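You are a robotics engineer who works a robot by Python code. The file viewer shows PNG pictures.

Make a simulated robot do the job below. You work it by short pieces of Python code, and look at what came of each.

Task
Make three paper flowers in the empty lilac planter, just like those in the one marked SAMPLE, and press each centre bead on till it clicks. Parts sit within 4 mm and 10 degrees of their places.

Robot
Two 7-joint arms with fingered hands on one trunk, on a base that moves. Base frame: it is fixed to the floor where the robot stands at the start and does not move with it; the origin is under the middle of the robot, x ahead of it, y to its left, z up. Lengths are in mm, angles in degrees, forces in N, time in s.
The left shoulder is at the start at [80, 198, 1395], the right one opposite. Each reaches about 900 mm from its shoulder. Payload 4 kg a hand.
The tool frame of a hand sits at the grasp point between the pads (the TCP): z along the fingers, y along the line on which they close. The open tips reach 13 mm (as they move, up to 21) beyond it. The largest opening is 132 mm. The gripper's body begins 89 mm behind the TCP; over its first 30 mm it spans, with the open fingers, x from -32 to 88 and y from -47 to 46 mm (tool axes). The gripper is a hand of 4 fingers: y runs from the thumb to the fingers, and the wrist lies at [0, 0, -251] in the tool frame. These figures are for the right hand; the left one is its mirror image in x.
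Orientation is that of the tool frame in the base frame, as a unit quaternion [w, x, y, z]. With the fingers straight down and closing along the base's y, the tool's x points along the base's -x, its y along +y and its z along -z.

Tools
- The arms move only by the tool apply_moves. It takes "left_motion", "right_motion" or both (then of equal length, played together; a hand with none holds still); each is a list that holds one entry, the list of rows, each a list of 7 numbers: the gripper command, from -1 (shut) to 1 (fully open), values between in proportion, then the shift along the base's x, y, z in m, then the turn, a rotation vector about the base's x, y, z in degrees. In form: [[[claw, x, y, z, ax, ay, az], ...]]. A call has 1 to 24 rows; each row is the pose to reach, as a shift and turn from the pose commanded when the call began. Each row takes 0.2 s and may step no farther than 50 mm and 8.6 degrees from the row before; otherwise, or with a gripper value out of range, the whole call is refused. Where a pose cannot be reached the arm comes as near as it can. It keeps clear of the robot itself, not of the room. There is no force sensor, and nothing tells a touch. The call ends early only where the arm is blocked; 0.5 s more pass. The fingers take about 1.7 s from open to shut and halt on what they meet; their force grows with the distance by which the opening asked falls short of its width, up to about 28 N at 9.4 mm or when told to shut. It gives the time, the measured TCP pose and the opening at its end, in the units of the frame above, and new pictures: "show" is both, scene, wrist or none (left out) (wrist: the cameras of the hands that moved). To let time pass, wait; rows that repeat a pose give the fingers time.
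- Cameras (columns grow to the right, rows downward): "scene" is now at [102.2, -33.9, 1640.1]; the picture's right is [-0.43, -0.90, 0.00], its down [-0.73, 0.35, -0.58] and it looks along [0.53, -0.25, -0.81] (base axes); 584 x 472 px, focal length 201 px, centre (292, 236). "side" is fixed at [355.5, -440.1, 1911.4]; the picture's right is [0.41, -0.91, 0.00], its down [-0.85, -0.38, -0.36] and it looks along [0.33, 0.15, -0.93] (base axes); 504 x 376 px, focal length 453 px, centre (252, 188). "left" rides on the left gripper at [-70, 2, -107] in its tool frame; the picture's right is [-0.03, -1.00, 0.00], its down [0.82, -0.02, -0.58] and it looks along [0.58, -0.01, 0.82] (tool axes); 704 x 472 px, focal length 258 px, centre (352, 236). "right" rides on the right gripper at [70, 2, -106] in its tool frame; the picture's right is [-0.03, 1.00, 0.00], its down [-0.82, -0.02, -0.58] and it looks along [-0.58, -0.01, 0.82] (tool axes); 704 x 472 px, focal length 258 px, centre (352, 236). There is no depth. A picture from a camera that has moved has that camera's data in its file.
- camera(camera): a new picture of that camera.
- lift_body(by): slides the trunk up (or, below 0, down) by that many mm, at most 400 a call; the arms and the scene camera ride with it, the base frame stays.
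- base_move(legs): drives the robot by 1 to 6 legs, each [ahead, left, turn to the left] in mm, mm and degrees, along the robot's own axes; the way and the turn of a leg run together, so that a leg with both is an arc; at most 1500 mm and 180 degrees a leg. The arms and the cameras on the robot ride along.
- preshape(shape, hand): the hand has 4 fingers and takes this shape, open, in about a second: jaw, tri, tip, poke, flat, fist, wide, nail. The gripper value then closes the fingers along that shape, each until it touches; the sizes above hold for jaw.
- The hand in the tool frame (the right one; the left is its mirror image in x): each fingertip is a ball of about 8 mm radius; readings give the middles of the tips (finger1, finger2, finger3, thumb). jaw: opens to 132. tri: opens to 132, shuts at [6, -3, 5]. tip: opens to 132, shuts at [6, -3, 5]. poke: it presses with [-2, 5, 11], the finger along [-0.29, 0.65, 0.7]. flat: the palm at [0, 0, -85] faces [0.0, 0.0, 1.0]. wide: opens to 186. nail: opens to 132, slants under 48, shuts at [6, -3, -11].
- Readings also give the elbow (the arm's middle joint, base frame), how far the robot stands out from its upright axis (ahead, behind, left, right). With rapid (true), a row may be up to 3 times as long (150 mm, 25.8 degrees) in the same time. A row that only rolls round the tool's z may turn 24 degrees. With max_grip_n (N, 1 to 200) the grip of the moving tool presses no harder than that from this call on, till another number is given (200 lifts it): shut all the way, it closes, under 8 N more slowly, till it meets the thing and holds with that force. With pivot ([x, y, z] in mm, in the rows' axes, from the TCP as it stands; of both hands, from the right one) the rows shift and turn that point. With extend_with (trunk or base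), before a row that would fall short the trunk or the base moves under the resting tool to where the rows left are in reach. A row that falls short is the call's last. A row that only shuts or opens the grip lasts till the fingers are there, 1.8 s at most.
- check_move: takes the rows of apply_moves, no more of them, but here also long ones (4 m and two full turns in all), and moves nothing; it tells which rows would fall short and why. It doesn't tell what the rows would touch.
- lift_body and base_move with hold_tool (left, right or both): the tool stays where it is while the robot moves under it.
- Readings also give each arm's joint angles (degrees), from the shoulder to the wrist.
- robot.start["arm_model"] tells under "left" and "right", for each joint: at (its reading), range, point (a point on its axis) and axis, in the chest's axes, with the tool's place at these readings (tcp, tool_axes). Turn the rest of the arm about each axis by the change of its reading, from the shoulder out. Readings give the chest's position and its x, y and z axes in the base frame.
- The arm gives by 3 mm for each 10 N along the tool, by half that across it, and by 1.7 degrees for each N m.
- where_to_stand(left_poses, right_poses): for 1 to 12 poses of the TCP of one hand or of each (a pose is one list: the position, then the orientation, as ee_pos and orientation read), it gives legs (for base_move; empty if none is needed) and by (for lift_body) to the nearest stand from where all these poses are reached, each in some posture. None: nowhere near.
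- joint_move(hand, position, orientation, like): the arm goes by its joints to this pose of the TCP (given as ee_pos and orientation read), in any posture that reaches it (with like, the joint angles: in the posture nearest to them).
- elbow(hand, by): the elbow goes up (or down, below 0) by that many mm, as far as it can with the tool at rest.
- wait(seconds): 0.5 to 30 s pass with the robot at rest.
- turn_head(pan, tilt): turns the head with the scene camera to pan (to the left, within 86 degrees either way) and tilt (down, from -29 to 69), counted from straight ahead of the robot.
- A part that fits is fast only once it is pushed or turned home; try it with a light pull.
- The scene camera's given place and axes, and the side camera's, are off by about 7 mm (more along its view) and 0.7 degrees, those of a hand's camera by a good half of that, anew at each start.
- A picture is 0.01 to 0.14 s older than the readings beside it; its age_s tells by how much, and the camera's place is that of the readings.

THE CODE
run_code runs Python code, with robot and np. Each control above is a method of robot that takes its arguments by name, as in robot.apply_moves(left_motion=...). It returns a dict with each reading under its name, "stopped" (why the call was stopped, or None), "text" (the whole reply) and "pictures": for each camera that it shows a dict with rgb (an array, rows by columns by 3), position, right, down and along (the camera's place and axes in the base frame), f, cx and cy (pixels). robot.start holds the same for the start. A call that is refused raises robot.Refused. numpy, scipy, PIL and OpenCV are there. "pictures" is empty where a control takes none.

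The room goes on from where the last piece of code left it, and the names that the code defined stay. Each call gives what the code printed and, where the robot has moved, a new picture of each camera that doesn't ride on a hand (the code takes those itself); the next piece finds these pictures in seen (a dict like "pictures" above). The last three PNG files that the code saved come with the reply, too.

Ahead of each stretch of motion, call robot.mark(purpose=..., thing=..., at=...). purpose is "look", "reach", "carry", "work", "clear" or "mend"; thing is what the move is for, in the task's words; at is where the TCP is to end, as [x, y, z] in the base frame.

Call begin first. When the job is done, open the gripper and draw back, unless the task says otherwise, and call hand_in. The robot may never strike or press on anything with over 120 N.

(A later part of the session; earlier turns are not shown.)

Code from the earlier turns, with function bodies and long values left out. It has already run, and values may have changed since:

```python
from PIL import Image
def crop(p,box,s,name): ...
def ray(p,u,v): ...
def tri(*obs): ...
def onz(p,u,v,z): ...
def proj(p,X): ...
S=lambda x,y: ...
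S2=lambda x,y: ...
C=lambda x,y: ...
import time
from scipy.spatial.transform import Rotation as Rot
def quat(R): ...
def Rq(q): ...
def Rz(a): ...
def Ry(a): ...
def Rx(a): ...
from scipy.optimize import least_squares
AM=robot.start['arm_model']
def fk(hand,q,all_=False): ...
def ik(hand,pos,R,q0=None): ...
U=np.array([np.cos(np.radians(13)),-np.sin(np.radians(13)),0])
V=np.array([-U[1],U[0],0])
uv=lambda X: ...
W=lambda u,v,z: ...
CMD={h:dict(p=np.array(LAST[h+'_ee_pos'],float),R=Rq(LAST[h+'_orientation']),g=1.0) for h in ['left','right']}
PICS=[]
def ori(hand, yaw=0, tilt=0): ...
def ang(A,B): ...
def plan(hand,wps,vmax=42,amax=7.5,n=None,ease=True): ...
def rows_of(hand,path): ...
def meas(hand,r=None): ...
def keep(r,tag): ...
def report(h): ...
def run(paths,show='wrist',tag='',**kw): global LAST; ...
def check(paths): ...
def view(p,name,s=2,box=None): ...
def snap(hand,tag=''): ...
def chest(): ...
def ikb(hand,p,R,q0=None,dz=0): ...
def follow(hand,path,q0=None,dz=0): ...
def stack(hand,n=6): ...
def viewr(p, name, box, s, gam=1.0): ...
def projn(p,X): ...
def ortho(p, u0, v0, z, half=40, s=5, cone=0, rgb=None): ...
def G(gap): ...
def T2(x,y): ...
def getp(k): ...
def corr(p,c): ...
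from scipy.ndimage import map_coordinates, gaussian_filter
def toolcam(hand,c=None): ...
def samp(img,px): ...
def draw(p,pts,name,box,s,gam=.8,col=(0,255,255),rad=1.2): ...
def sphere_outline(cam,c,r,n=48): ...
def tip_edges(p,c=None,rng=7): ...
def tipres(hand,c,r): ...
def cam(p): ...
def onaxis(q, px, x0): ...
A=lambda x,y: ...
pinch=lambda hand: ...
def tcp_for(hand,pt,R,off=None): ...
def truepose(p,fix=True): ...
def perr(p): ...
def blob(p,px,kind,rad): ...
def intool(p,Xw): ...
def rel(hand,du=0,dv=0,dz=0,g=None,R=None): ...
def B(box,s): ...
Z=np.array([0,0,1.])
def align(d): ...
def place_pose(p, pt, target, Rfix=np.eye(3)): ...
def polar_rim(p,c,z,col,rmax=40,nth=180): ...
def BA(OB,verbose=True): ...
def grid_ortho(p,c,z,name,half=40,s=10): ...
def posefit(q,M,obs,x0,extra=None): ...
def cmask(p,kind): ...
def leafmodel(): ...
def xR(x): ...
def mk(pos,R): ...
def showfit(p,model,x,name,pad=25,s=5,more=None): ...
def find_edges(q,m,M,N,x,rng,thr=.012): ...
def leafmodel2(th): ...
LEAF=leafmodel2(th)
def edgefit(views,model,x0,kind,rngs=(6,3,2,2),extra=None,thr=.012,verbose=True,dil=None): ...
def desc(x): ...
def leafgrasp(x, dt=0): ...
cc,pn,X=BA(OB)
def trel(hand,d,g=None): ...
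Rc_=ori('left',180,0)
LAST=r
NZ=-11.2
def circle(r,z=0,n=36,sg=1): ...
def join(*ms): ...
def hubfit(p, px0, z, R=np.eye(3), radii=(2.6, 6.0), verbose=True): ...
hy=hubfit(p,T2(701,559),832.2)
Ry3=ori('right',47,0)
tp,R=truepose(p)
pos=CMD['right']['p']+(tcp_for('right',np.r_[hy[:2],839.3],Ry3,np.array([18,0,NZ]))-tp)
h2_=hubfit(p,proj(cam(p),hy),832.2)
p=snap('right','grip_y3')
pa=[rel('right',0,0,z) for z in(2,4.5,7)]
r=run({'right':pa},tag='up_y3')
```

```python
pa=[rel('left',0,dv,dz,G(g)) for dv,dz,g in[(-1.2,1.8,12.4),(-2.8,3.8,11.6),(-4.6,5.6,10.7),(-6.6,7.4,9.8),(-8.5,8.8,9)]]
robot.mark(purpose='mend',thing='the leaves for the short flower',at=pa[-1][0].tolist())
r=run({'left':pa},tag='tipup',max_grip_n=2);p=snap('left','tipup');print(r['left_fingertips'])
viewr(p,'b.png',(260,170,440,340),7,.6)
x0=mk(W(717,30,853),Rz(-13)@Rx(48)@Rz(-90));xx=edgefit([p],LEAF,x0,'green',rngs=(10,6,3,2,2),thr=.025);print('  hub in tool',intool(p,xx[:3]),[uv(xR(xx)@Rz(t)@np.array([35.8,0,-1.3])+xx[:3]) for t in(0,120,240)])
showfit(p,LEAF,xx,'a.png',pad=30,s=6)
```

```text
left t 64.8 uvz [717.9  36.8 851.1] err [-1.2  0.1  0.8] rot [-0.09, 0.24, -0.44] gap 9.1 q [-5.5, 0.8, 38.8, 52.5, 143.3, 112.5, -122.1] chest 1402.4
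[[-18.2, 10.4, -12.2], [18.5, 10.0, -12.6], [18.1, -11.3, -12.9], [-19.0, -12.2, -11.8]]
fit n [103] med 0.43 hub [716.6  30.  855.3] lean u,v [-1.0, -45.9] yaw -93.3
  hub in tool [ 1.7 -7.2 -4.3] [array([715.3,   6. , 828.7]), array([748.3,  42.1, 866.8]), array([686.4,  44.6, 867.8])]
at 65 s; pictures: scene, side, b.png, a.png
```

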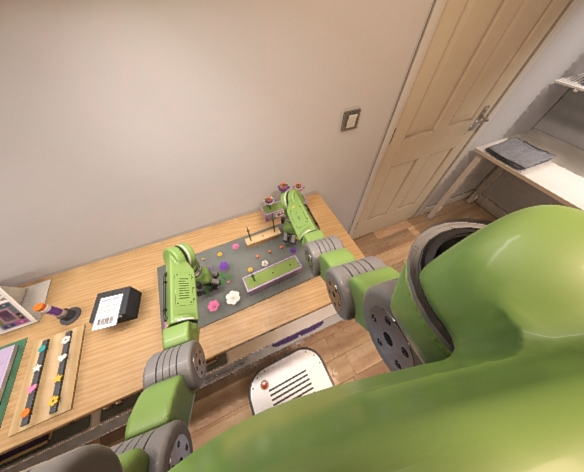

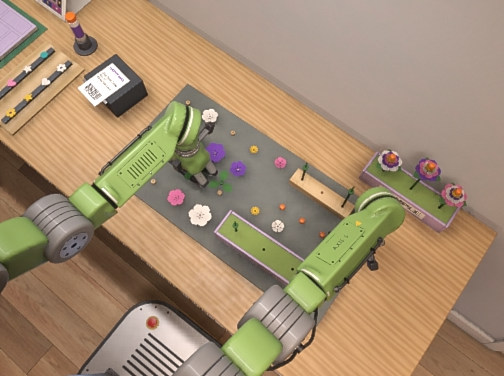

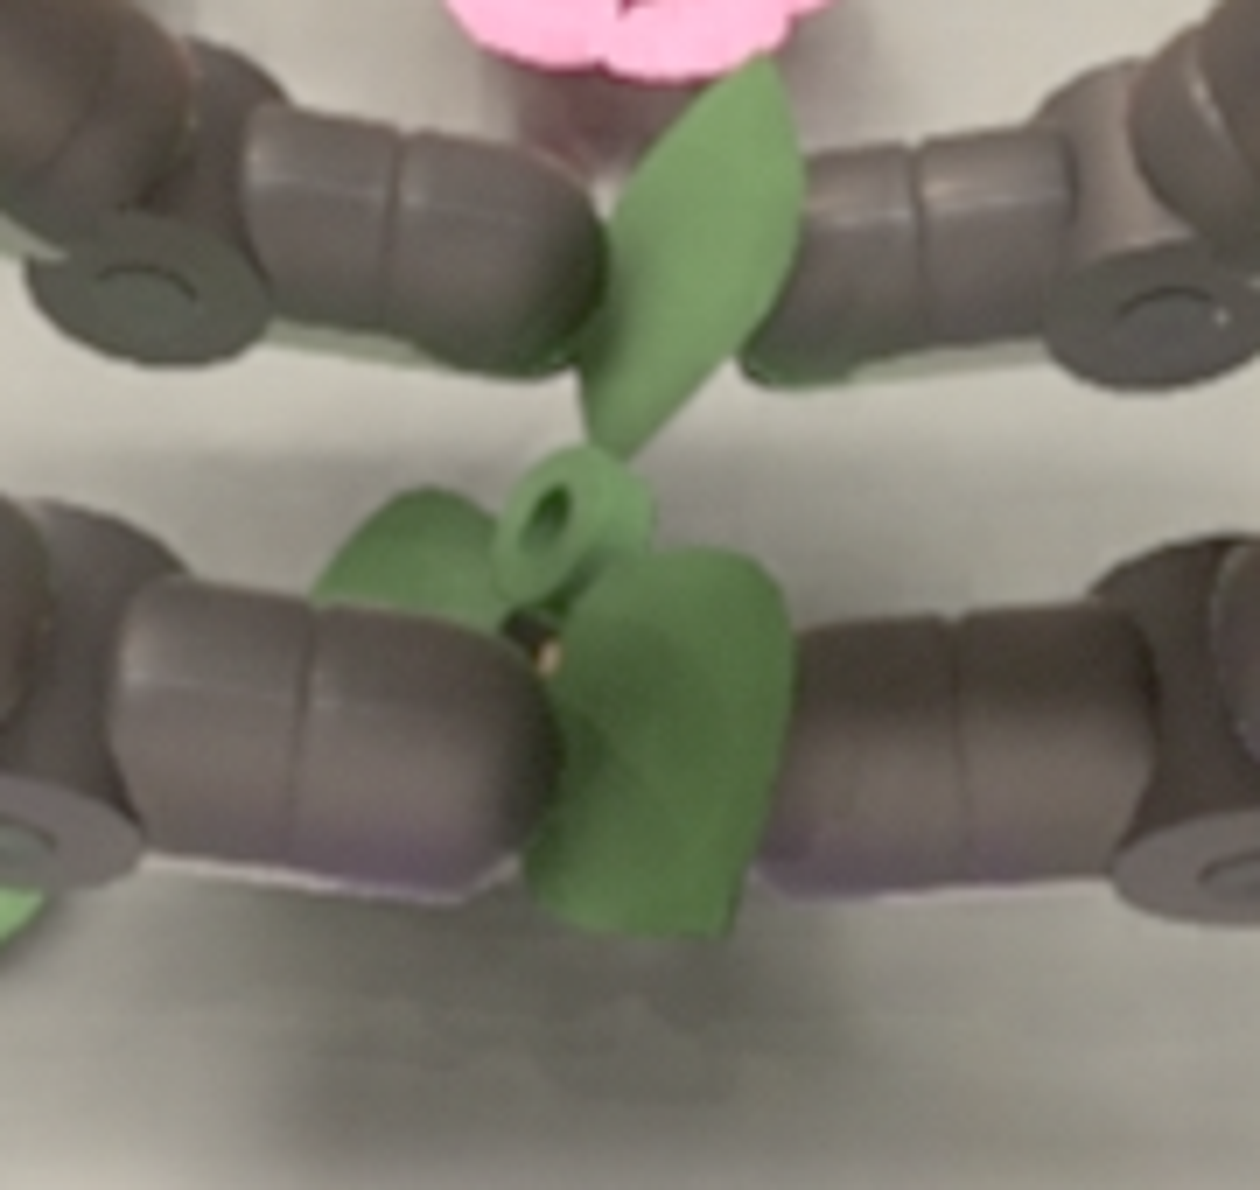

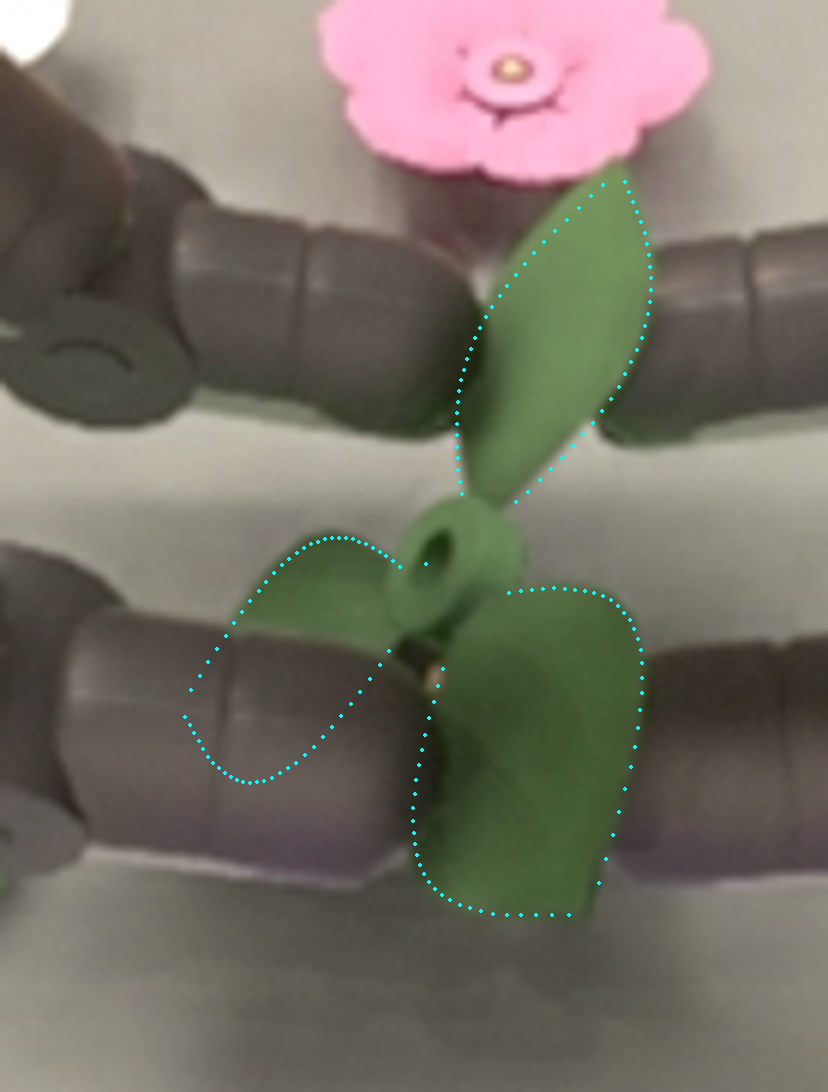

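```python
a=B((260,170),7)
Lm=np.array([[0,0,0],[-18.1,-31.4,-1.3],[-18.1,31.4,-1.3]]);obs=np.array([a(546,515),a(765,55),a(727,937)])
ex=lambda x:[2*((xR(x)@np.array([36.2,0,-1.3])+x[:3])[2]-826.6)]
s=posefit(cam(p),Lm,obs,x0,ex);print(s.cost,desc(s.x),intool(p,s.x[:3]),uv(xR(s.x)@np.array([36.2,0,-1.3])+s.x[:3]))
showfit(p,LEAF,s.x,'a.png',pad=30,s=6);XL2=s.x
Rh=Rot.from_rotvec(-U*np.pi/2).as_matrix()@ori('left',180,0);print(uv(Rh[:,2]),uv(Rh[:,1]))
for yaw in(0,-120,120):
    Rh2=Rz(yaw)@Rh
    pa=plan('left',[(W(718,10,900),ori('left',180,0)),(W(690,-50,960),Rot.from_matrix([ori('left',180,0),Rh2]).mean().as_matrix()),(W(656,-146,962),Rh2),(W(656,-146,935),Rh2)])
    print(yaw,len(pa),follow('left',pa))
```

```text
0.09605158788463253 hub [714.7  30.1 853.5] lean u,v [1.3, -46.3] yaw -97.0 [ 3.6 -7.  -2.5] [711.6   6.1 826.6]
[-0. -1.  0.] [ 0. -0. -1.]
0 15 (array([   2.9,   31.1,  -12.1,   68.7,  163.9,  163.9, -171.9]), np.float64(149.23634858133045))
-120 22 (array([ -29.5,   80.2,  -25.9,    2.1,  151.5,  123.6, -171.9]), np.float64(235.2176977002822))
120 22 (array([-65.6,  13.5,   1.2,  52.7,  53. , 116.3,  73.9]), np.float64(0.00019854554099730607))
at 65 s; pictures: a.png
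```

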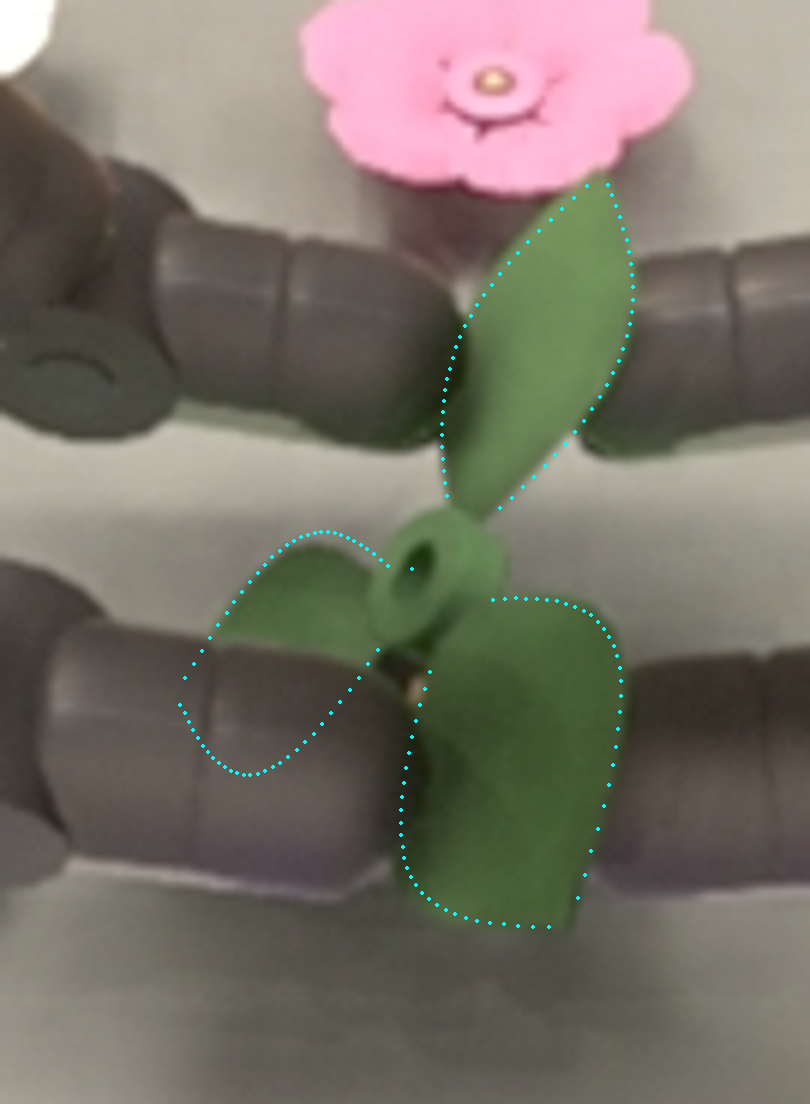

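```python
rg=np.array(AM['left']['range']);rs=np.random.RandomState(0)
for yaw in(0,30,60,90,120):
    Rh2=Rz(yaw)@Rh;sols=[]
    for k in range(14):
        q,e=ikb('left',W(656,-146,945),Rh2,rs.uniform(rg[:,0]*.9,rg[:,1]*.9))
        if e<.5 and not any(np.abs(q[4:]-s_[4:]).max()<40 for s_ in sols): sols.append(q)
    pa=plan('left',[(W(718,10,900),ori('left',180,0)),(W(690,-50,960),Rot.from_matrix([ori('left',180,0),Rh2]).mean().as_matrix()),(W(656,-146,962),Rh2),(W(656,-146,935),Rh2)])
    print(yaw,sols,'| along path',follow('left',pa))
```

```text
0 [array([   3.8,   12.1,   -0.2,   58.6, -129.7,  115.3, -147.9]), array([   3.8,   17.8,  -12.1,   65.3,  126.9, -115.3,  109.2])] | along path (array([   2.9,   31.1,  -12.1,   68.7,  163.9,  163.9, -171.9]), np.float64(149.23634858133045))
30 [array([ -1.7, -25.1,  30.7,  63.7, 122. , -71.7,  86. ]), array([  -1.7,   -2.9,  -16.1,   93. , -100. ,   70.7, -128.2])] | along path (array([ -1.7,   2.9, -25.9,  94.6, 120.6, -71.2,  88.3]), np.float64(119.61447036309559))
60 [array([-31.5, -22. ,   1.2,  92.1,  -2.3,  21.7, 171.4])] | along path (array([-26.4, -14.9, -12.1,  98.1, 163.9, -22.1,  26. ]), np.float64(62.53737802909457))
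90 [array([-60.6,  -8.4,  -4.2,  86.4, -79.1, -72.2, -51.5]), array([-60.6, -35.7,  69.6,  21.9,  50.1,  77.6, 106.3])] | along path (array([-60.6,  -0.7, -17.9,  90.6,  59.6,  72.7,  90.4]), np.float64(16.006125656982853))
120 [array([ -65.6,   26.1,  -25.9,   69.8,  -49.4, -116.4,  -30.9]), array([-65.6,   1. ,  38.7,  20.5,  53.8, 115.9,  81.3])] | along path (array([-65.6,  13.5,   1.2,  52.7,  53. , 116.3,  73.9]), np.float64(0.00019854554099730607))
at 65 s; pictures: none, as the robot has not moved
```

```python
pa=[]
for al,g in[(55,8.6),(61,8.1),(67,7.5),(73,7),(79,6.5),(84,6),(87,3),(87,3)]:
    v_=6+47.8*np.cos(np.radians(al));z_=826.5+47.8*np.sin(np.radians(al));pa.append(rel('left',0,v_-36.3,z_-863.5,G(g)))
robot.mark(purpose='mend',thing='the leaves for the short flower',at=pa[-1][0].tolist())
r=run({'left':pa},tag='tipup2',max_grip_n=2);p=snap('left','tipup2');print(r['left_fingertips'])
viewr(p,'b.png',(260,170,440,380),6,.6)
```

```text
left t 66.9 uvz [718.7   9.9 861.1] err [-0.4  1.   0.1] rot [-0.09, 0.24, -0.44] gap 3.6 q [-9.1, 1.0, 39.8, 52.8, 142.1, 114.7, -119.7] chest 1402.4
[[-18.7, 9.0, -10.8], [18.0, 9.5, -11.3], [18.4, -8.9, -11.7], [-18.9, -9.7, -11.4]]
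at 67 s; pictures: scene, side, b.png
```

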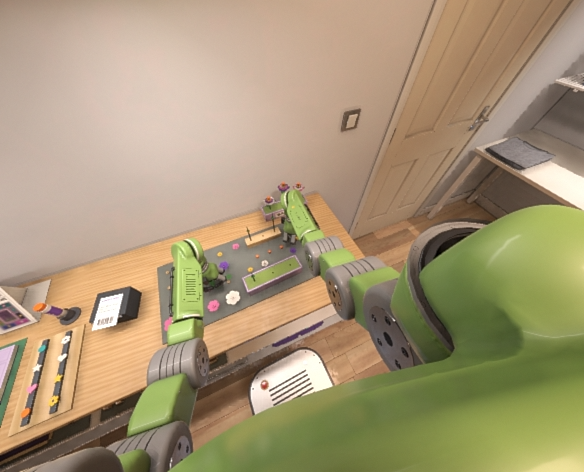

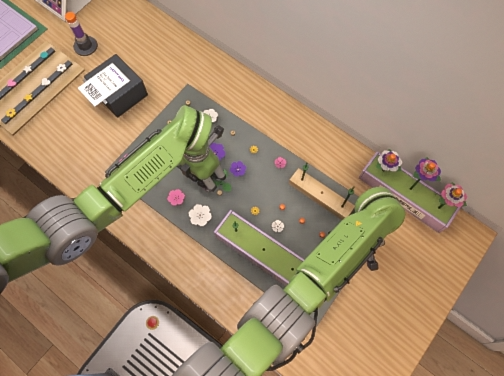

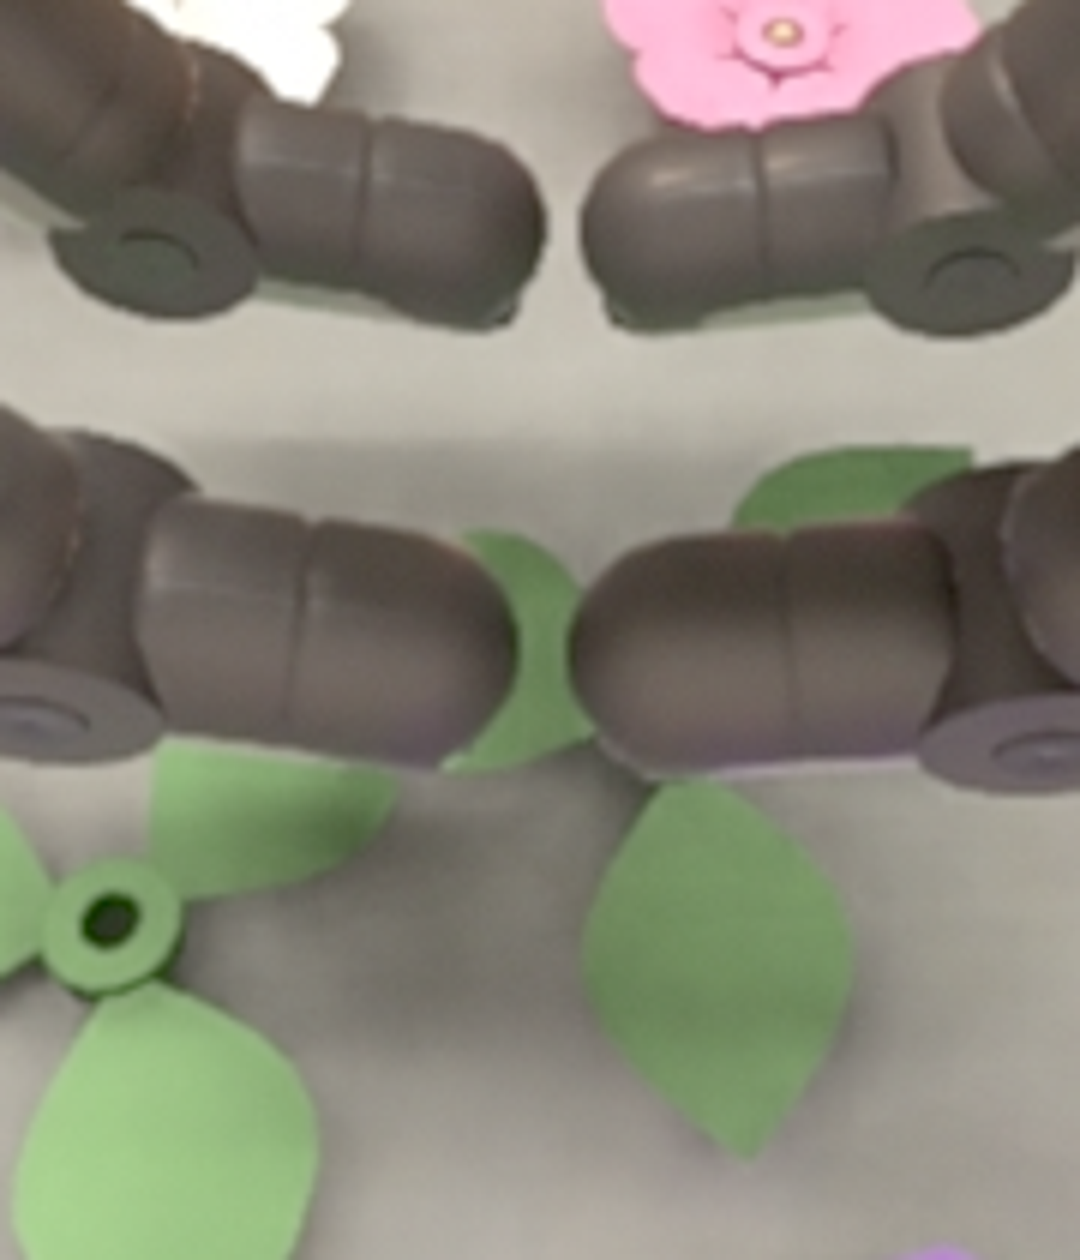

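```python
view(p,'a.png',2)
a=B((260,170),6)
Lm=np.array([[36.2,0,-1.3],[-18.1,31.4,-1.3]]);
for k,(n_,o_) in enumerate([('near tip',a(750,1162)),('far tip',a(972,450))]): print(n_,uv(onz(cam(p),*o_,829.5)))
t1=onz(cam(p),*a(750,1162),829.5);t2=onz(cam(p),*a(972,450),829.5);print(np.linalg.norm(t1-t2))
mid=(t1+t2)/2;d=(t1-t2)/np.linalg.norm(t1-t2);n=np.cross(Z,d);c_=mid-n*18.1 if (n@V)>0 else mid+n*18.1
az=np.degrees(np.arctan2(*(t1-c_)[[1,0]]))
x=edgefit([p],LEAF,mk(c_+[0,0,1.3],Rz(az)),'green',rngs=(10,6,3,2,2),thr=.02);showfit(p,LEAF,x,'b.png',pad=30,s=5,more=[X['l2']]);XL2=x
print([uv(xR(x)@Rz(t)@np.array([36.2,0,-1.3])+x[:3]) for t in(0,120,240)])
crop(seen['side'],(180,155,250,215),14,'c.png')
```

```text
near tip [759.5  25.3 829.5]
far tip [691.9  51.5 829.5]
72.55929613339046
fit n [102] med 0.22 hub [723.6  19.3 832.4] lean u,v [15.2, -13.0] yaw 10.4
[array([758. ,  26. , 823.1]), array([702.4,  46.5, 843.5]), array([709.5, -13.6, 827.1])]
at 67 s; pictures: a.png, b.png, c.png
```

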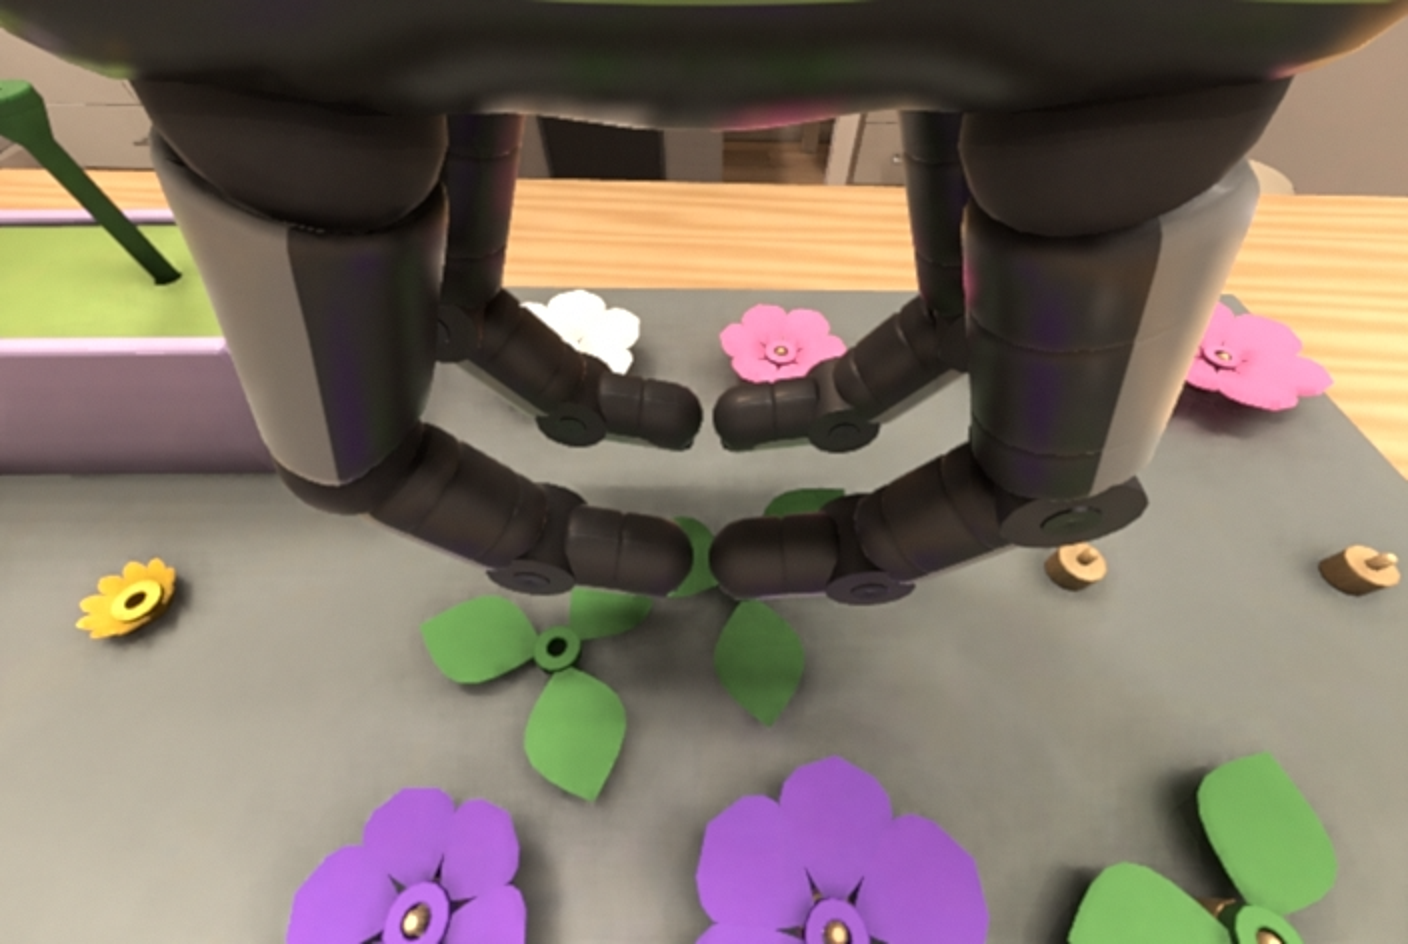

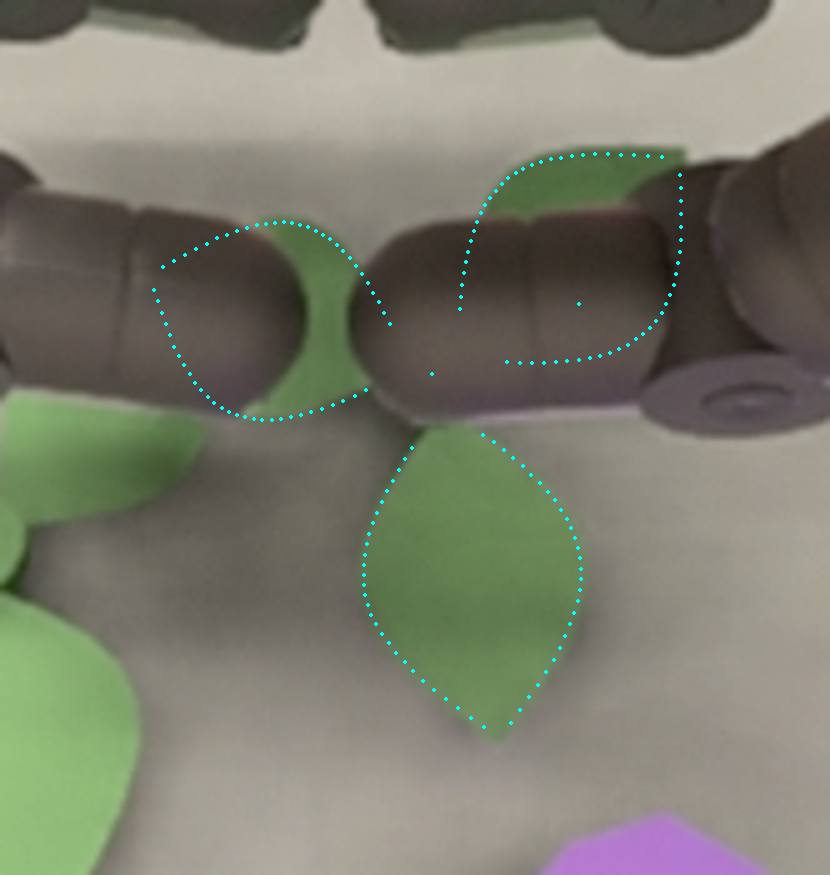

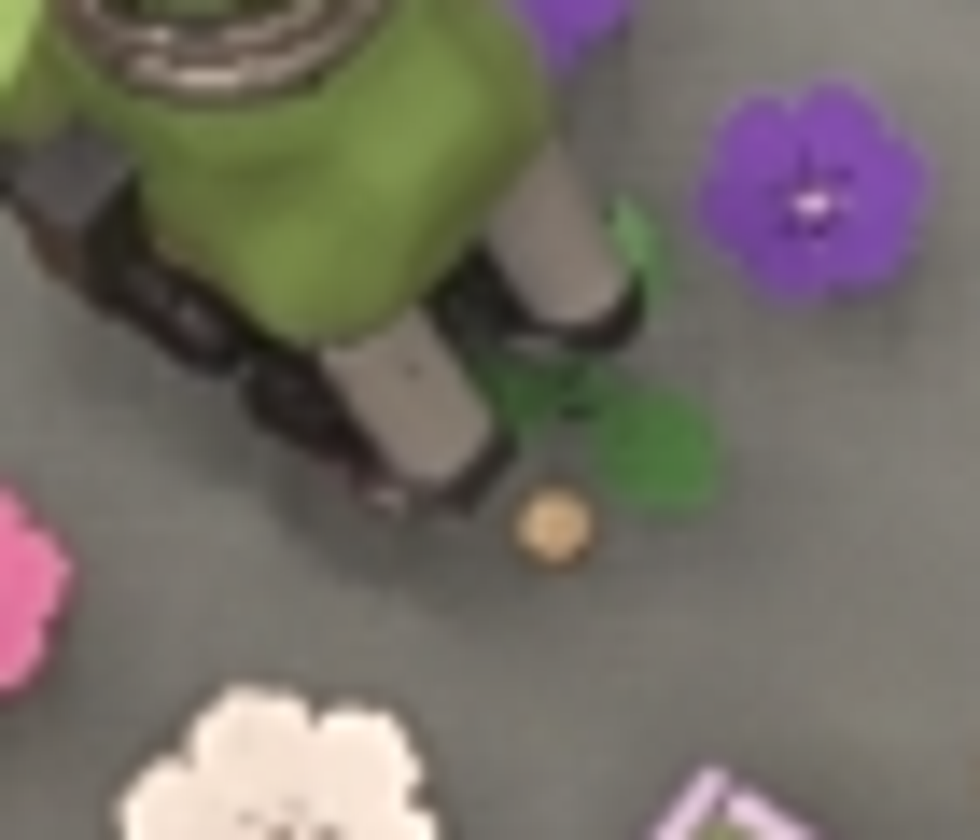

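```python
u0,v0,_=uv(X['l1']);pre=W(u0+.7,v0+10.7-.7,845)
pa=plan('left',[(W(755,65,872),Rc_,G(24)),(pre,Rc_,G(28))],vmax=36)
print(follow('left',pa))
robot.mark(purpose='reach',thing='the leaves for the short flower',at=pre.tolist())
r=run({'left':pa},tag='pre_l1',max_grip_n=200);p=PICS[-1];perr(p);print(r['left_fingertips'])
x=edgefit([p],LEAF,mk(X['l1'],Rz(-103)),'green',thr=.025);showfit(p,LEAF,x,'a.png',pad=50,s=4)
h_=hubfit(p,proj(cam(p),x[:3]),838.4)
print('hub in tool',intool(p,x[:3]),'by ray',intool(p,h_));view(p,'b.png',2)
```

```text
(array([   4.6,   25.9,   23. ,   34.4,  149.1,  100.2, -126. ]), np.float64(8.283239635825498e-05))
left t 68.6 uvz [796.2 124.2 844.4] err [-1.   0.5 -0.6] rot [-0.07, 0.35, -0.44] gap 25.9 q [4.8, 25.3, 23.8, 34.5, 149.0, 100.8, -126.8] chest 1401.9
pic 60 left cam-derived err [-1.9  1.2 -1.4] rot [-0.21, 0.31, -0.32] reading err [-1.   0.5 -0.6]
[[-17.8, 22.1, -9.6], [17.6, 21.5, -11.0], [18.0, -22.2, -10.3], [-18.6, -22.3, -11.5]]
fit n [131] med 0.44 hub [794.7 114.  838.8] lean u,v [1.0, 1.0] yaw -89.3
hubfit [794.  113.9 838.4] edge offs px [0.18, -0.44] med 0.18 n 72
hub in tool [  0.5 -10.8   4.8] by ray [  1.2 -10.9   5.2]
at 69 s; pictures: scene, side, a.png, b.png
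```

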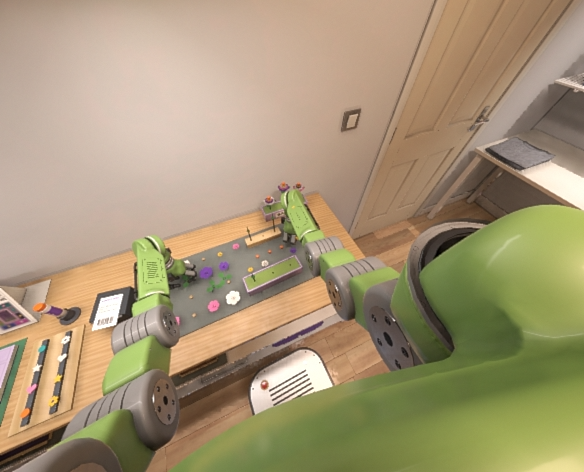

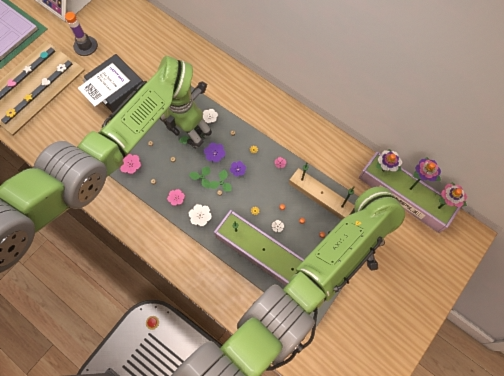

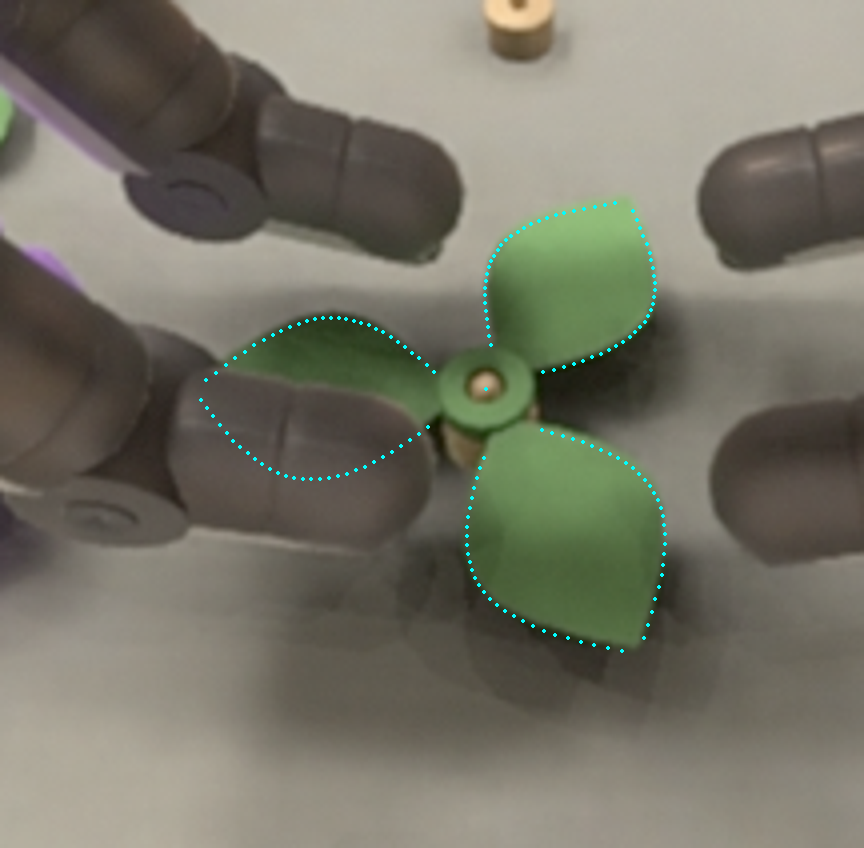

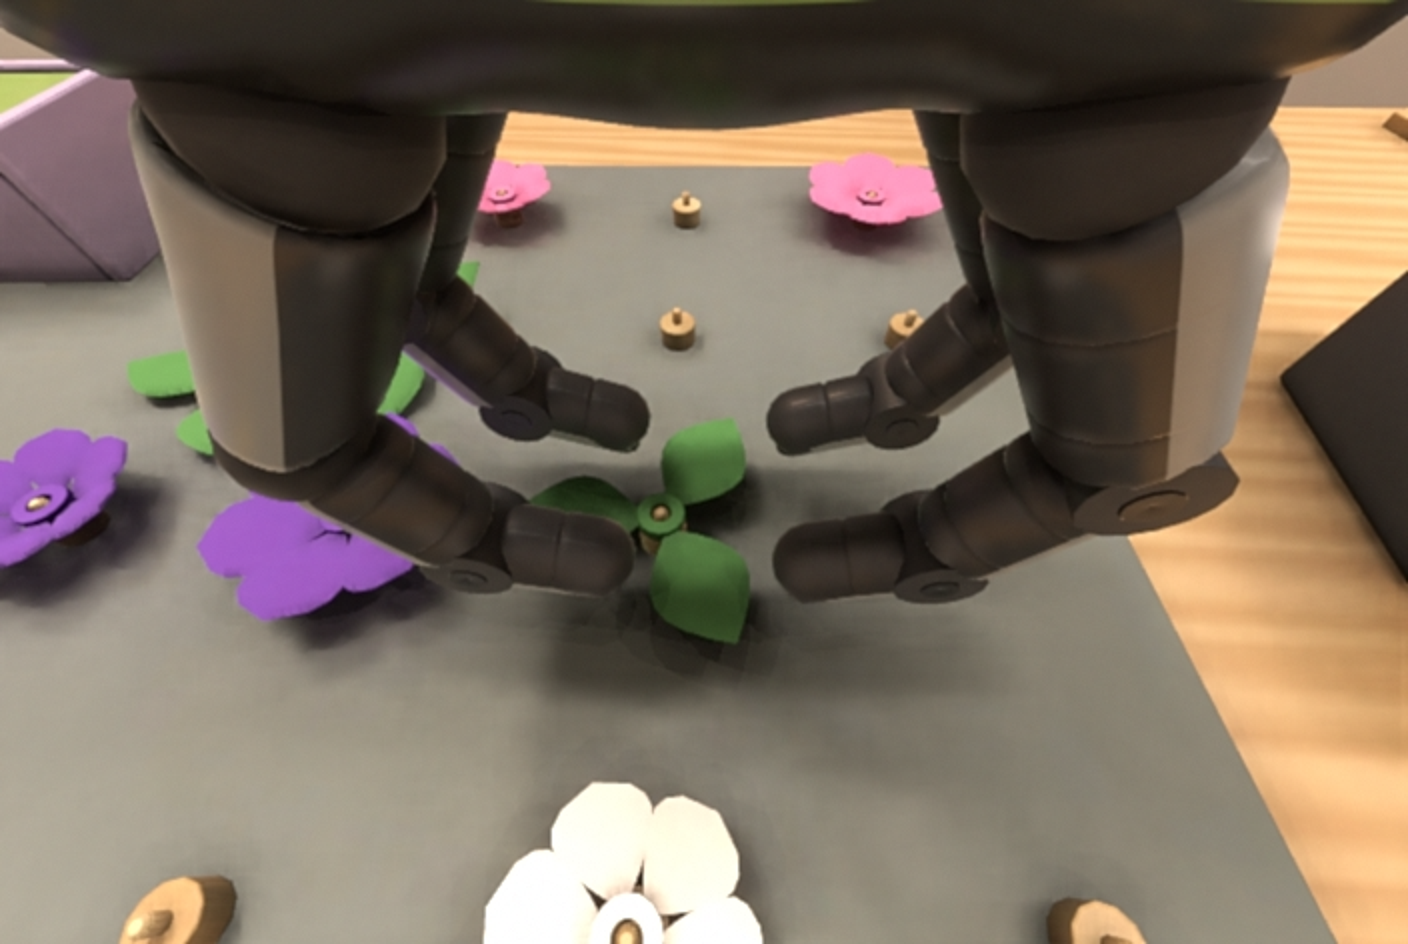

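```python
print({h:(uv(CMD[h]['p']),CMD[h]['g']) for h in CMD})
print(x)
```

```text
{'left': (array([797.2, 123.7, 845. ]), -0.5757575757575757), 'right': (array([ 807.8, -382.5,  833.4]), -0.8333333333333334)}
[800.  -67.7 838.8  -0.    0.   -1.8]
at 69 s; pictures: none, as the robot has not moved
```

```python
pl=snap('left','l1 hover');pr=snap('right','y3 held')
view(pl,'a.png',2);view(pr,'b.png',2)
r=robot.camera(camera='side');sd=r['pictures']['side'];Image.fromarray(sd['rgb']).resize((1512,1128),Image.BICUBIC).save('c.png')
print(r['text'])
```

```text
taken
at 69 s; pictures: a.png, b.png, c.png
```

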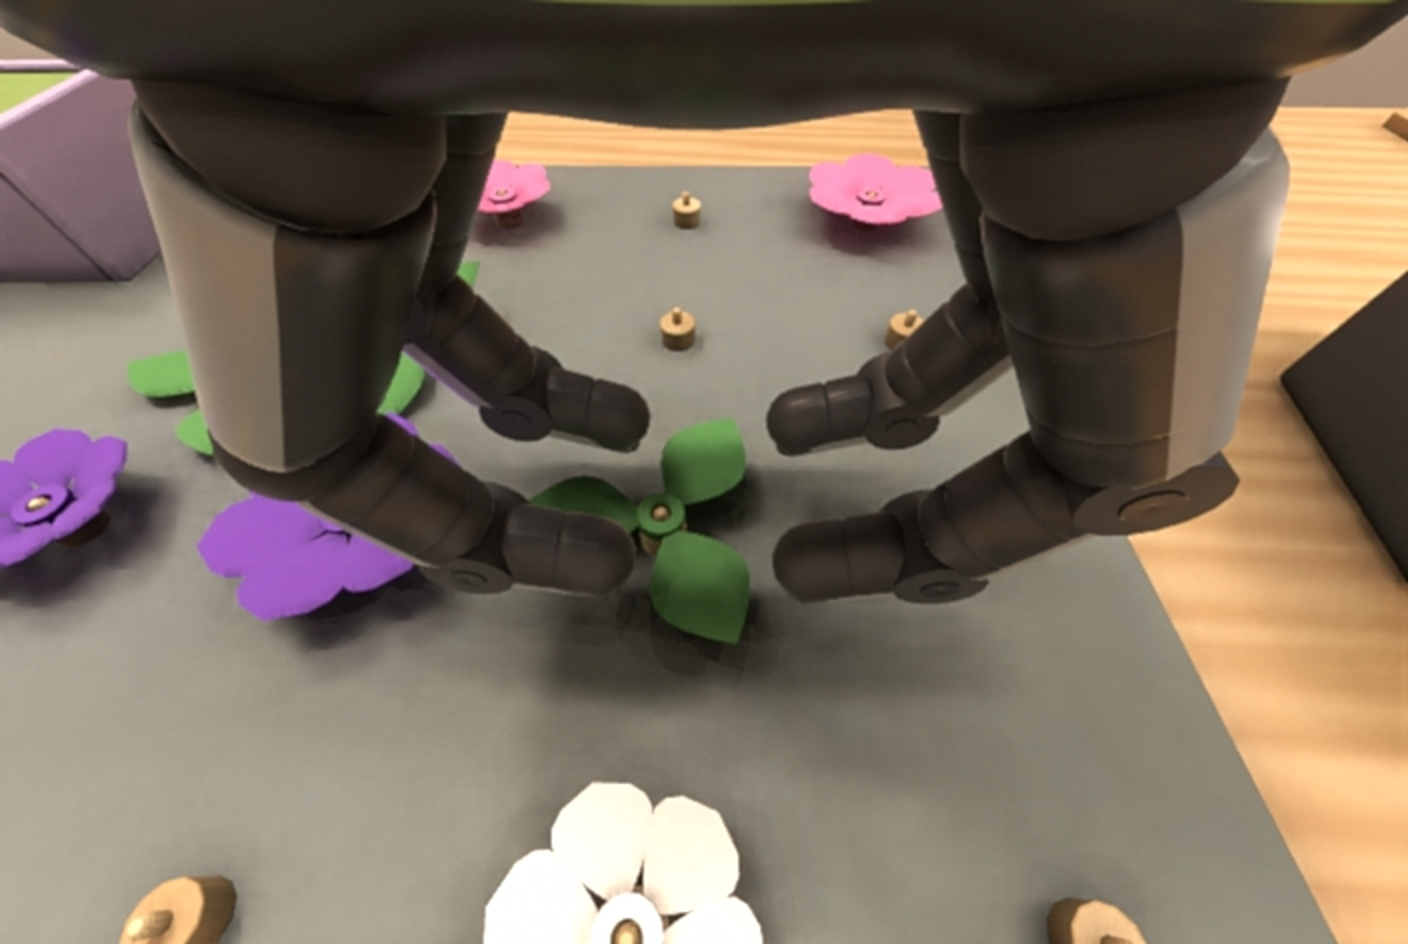

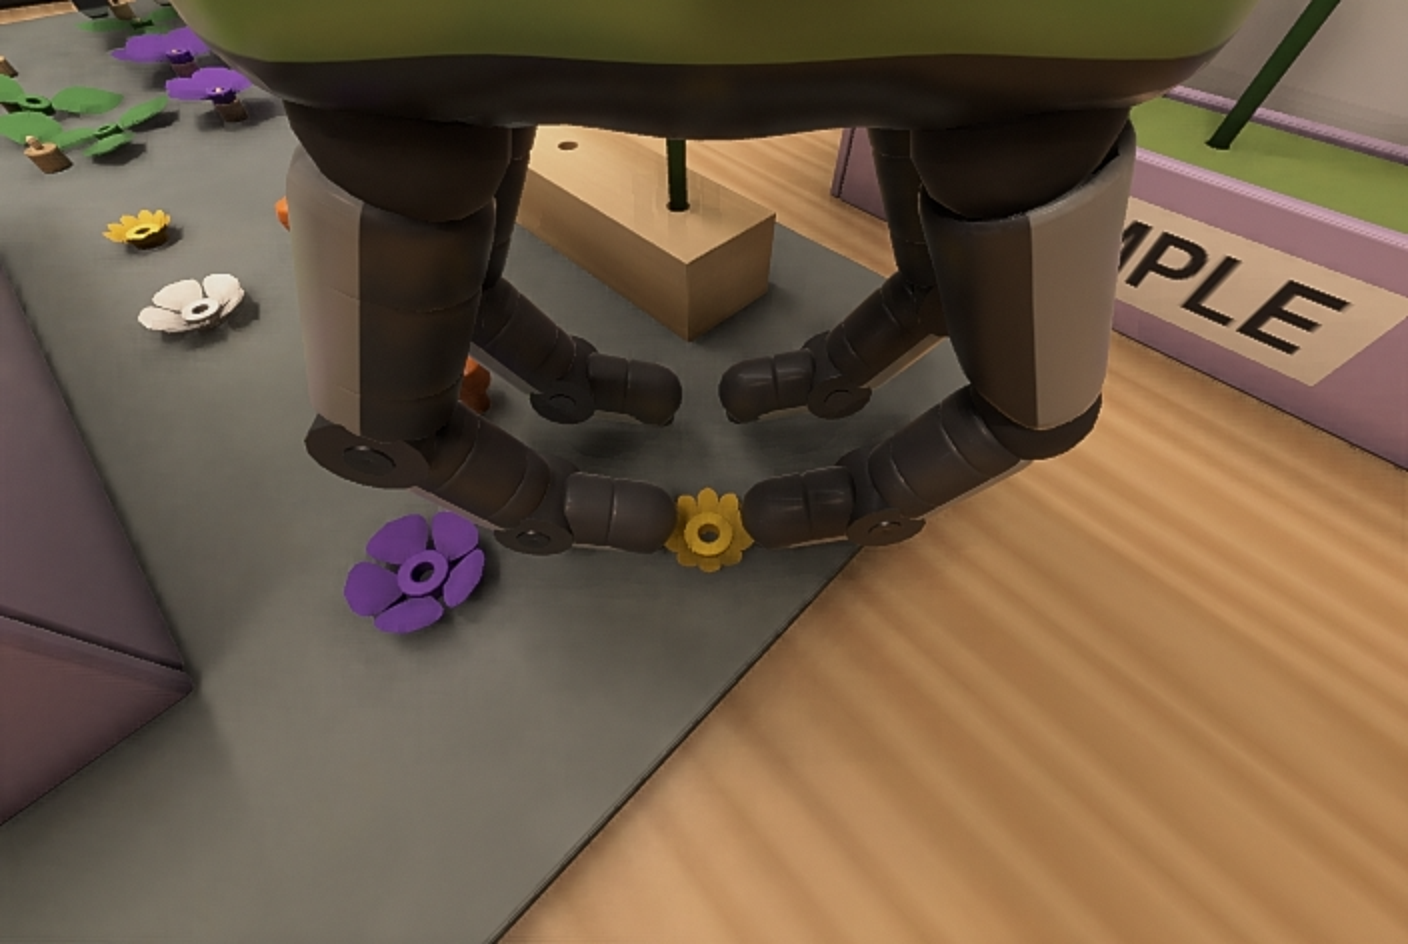

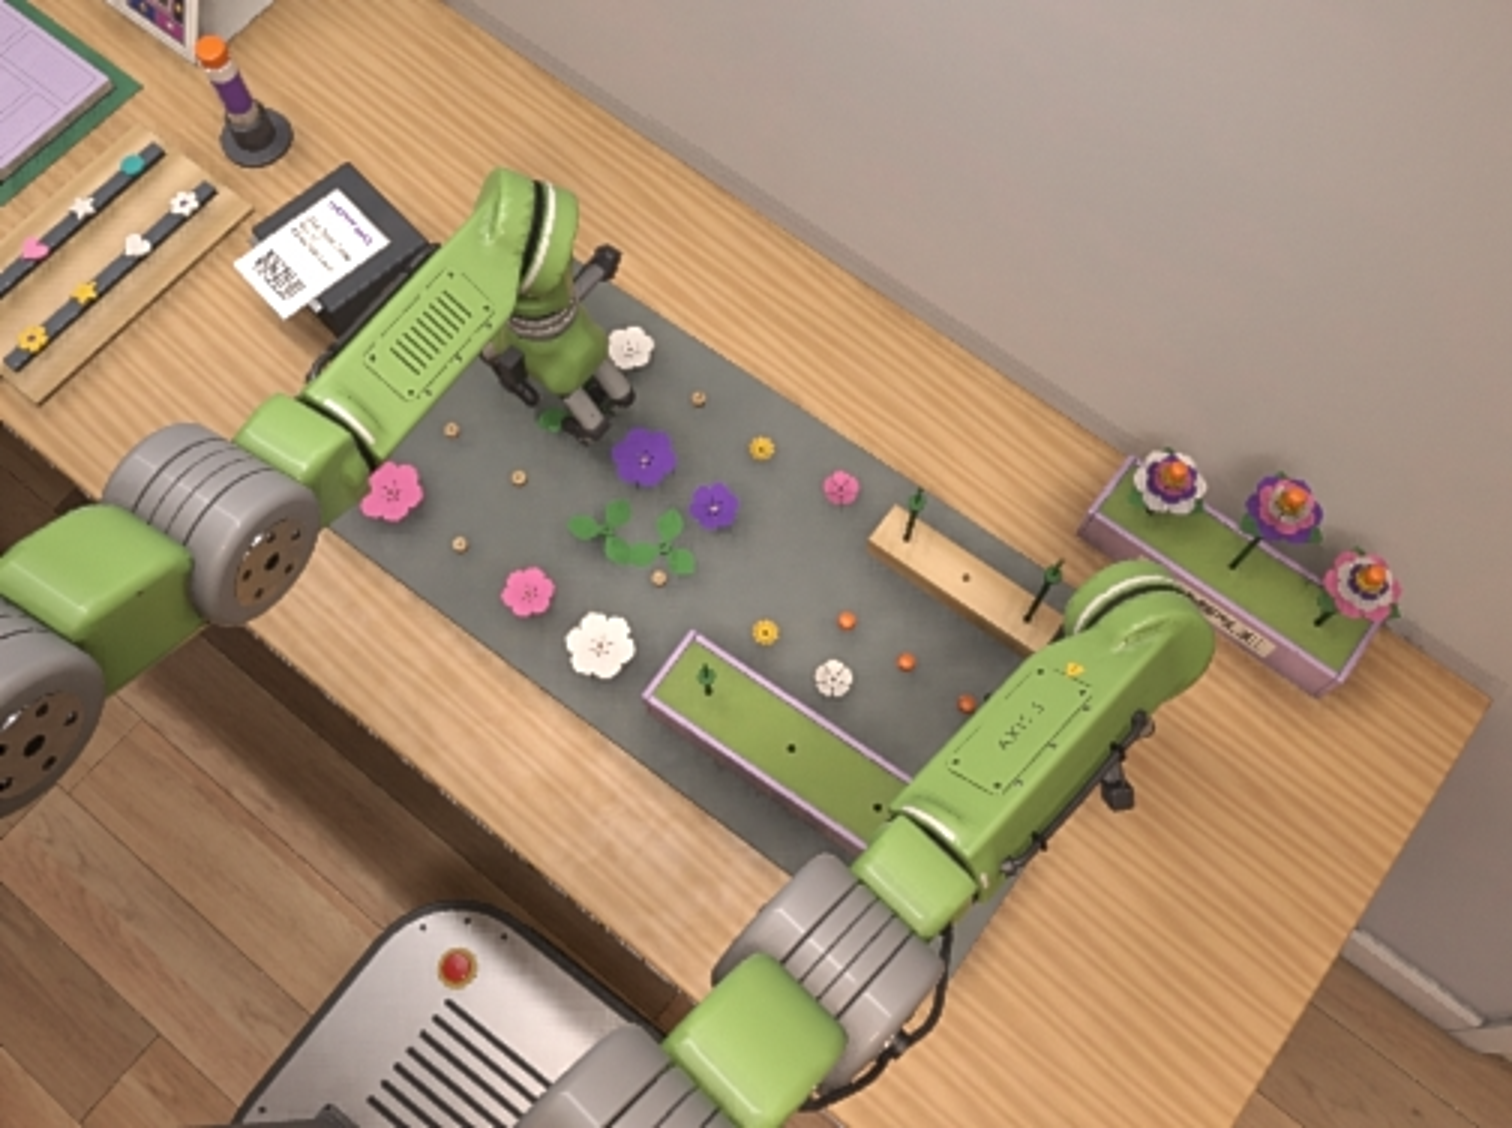

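```python
M,N=LEAF
print(M.shape);print(np.round(M[:len(M)//3+2],1).tolist())
print(LAST['text'])
xx=edgefit([pl],LEAF,x,'green')
print(np.round(intool(pl,xx[:3]),1))
showfit(pl,LEAF,xx,'a.png',pad=60,s=6)
```

```text
(174, 3)
[[7.0, 3.9, -2.7], [8.0, 4.9, -2.7], [9.0, 5.8, -2.6], [10.0, 6.7, -2.6], [11.0, 7.5, -2.5], [12.0, 8.2, -2.5], [13.0, 8.9, -2.4], [14.0, 9.5, -2.4], [15.0, 10.1, -2.3], [16.0, 10.5, -2.3], [17.0, 10.9, -2.2], [18.0, 11.1, -2.2], [19.0, 11.3, -2.1], [20.0, 11.4, -2.1], [21.0, 11.4, -2.0], [22.0, 11.3, -2.0], [23.0, 11.1, -1.9], [24.0, 10.7, -1.9], [25.0, 10.3, -1.8], [26.0, 9.7, -1.8], [27.0, 9.1, -1.7], [28.0, 8.4, -1.7], [29.0, 7.6, -1.6], [30.0, 6.8, -1.6], [31.0, 5.7, -1.5], [32.0, 4.7, -1.4], [33.0, 3.6, -1.4], [34.0, 2.5, -1.3], [35.0, 1.4, -1.3], [7.0, -3.9, -2.7], [8.0, -4.9, -2.7], [9.0, -5.8, -2.6], [10.0, -6.7, -2.6], [11.0, -7.5, -2.5], [12.0, -8.2, -2.5], [13.0, -8.9, -2.4], [14.0, -9.5, -2.4], [15.0, -10.1, -2.3], [16.0, -10.5, -2.3], [17.0, -10.9, -2.2], [18.0, -11.1, -2.2], [19.0, -11.3, -2.1], [20.0, -11.4, -2.1], [21.0, -11.4, -2.0], [22.0, -11.3, -2.0], [23.0, -11.1, -1.9], [24.0, -10.7, -1.9], [25.0, -10.3, -1.8], [26.0, -9.7, -1.8], [27.0, -9.1, -1.7], [28.0, -8.4, -1.7], [29.0, -7.6, -1.6], [30.0, -6.8, -1.6], [31.0, -5.7, -1.5], [32.0, -4.7, -1.4], [33.0, -3.6, -1.4], [34.0, -2.5, -1.3], [35.0, -1.4, -1.3], [-6.9, 4.1, -2.7], [-8.2, 4.5, -2.7]]
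time_s: 68.6
left_ee_pos: [803.7, -58.1, 844.4]
left_orientation: [-0.003, 0.117, 0.993, -0.001]
left_finger_gap: 25.9
left_shape: nail
left_fingertips: [[-17.8, 22.1, -9.6], [17.6, 21.5, -11.0], [18.0, -22.2, -10.3], [-18.6, -22.3, -11.5]]
left_joint angles: [4.8, 25.3, 23.8, 34.5, 149.0, 100.8, -126.8]
left_elbow: [501.1, -17.9, 1168.6]
right_ee_pos: [703.0, -556.2, 834.9]
right_orientation: [0.002, -0.295, 0.956, 0.0]
right_finger_gap: 12.5
right_shape: nail
right_fingertips: [[18.0, 15.5, -10.1], [-17.5, 12.5, -10.4], [-18.7, -11.4, -12.1], [17.4, -15.1, -10.5]]
right_joint angles: [7.5, 35.7, 4.3, 43.2, 149.4, 99.7, 5.1]
right_elbow: [416.8, -453.1, 1160.2]
left joints allow a turn about the tool's z of: [50.0, -300.0]
trunk travel left (down, up): [-812.0, 28.0]
robot x, y, heading: [163.4, -162.4, -12.3]
stands out: [697.0, 275.0, 313.0, 342.0]
chest position: [166.9, -162.7, 1401.9]
chest axes: [[0.9762, -0.2169, -0.0035], [0.2169, 0.9762, 0.0], [0.0034, -0.0008, 1.0]]
head pan, tilt: [-25.2, 54.2]
fit n [139] med 0.44 hub [794.9 114.  839.3] lean u,v [0.5, 0.7] yaw -89.3
[  0.3 -10.8   4.4]
at 69 s; pictures: a.png
```

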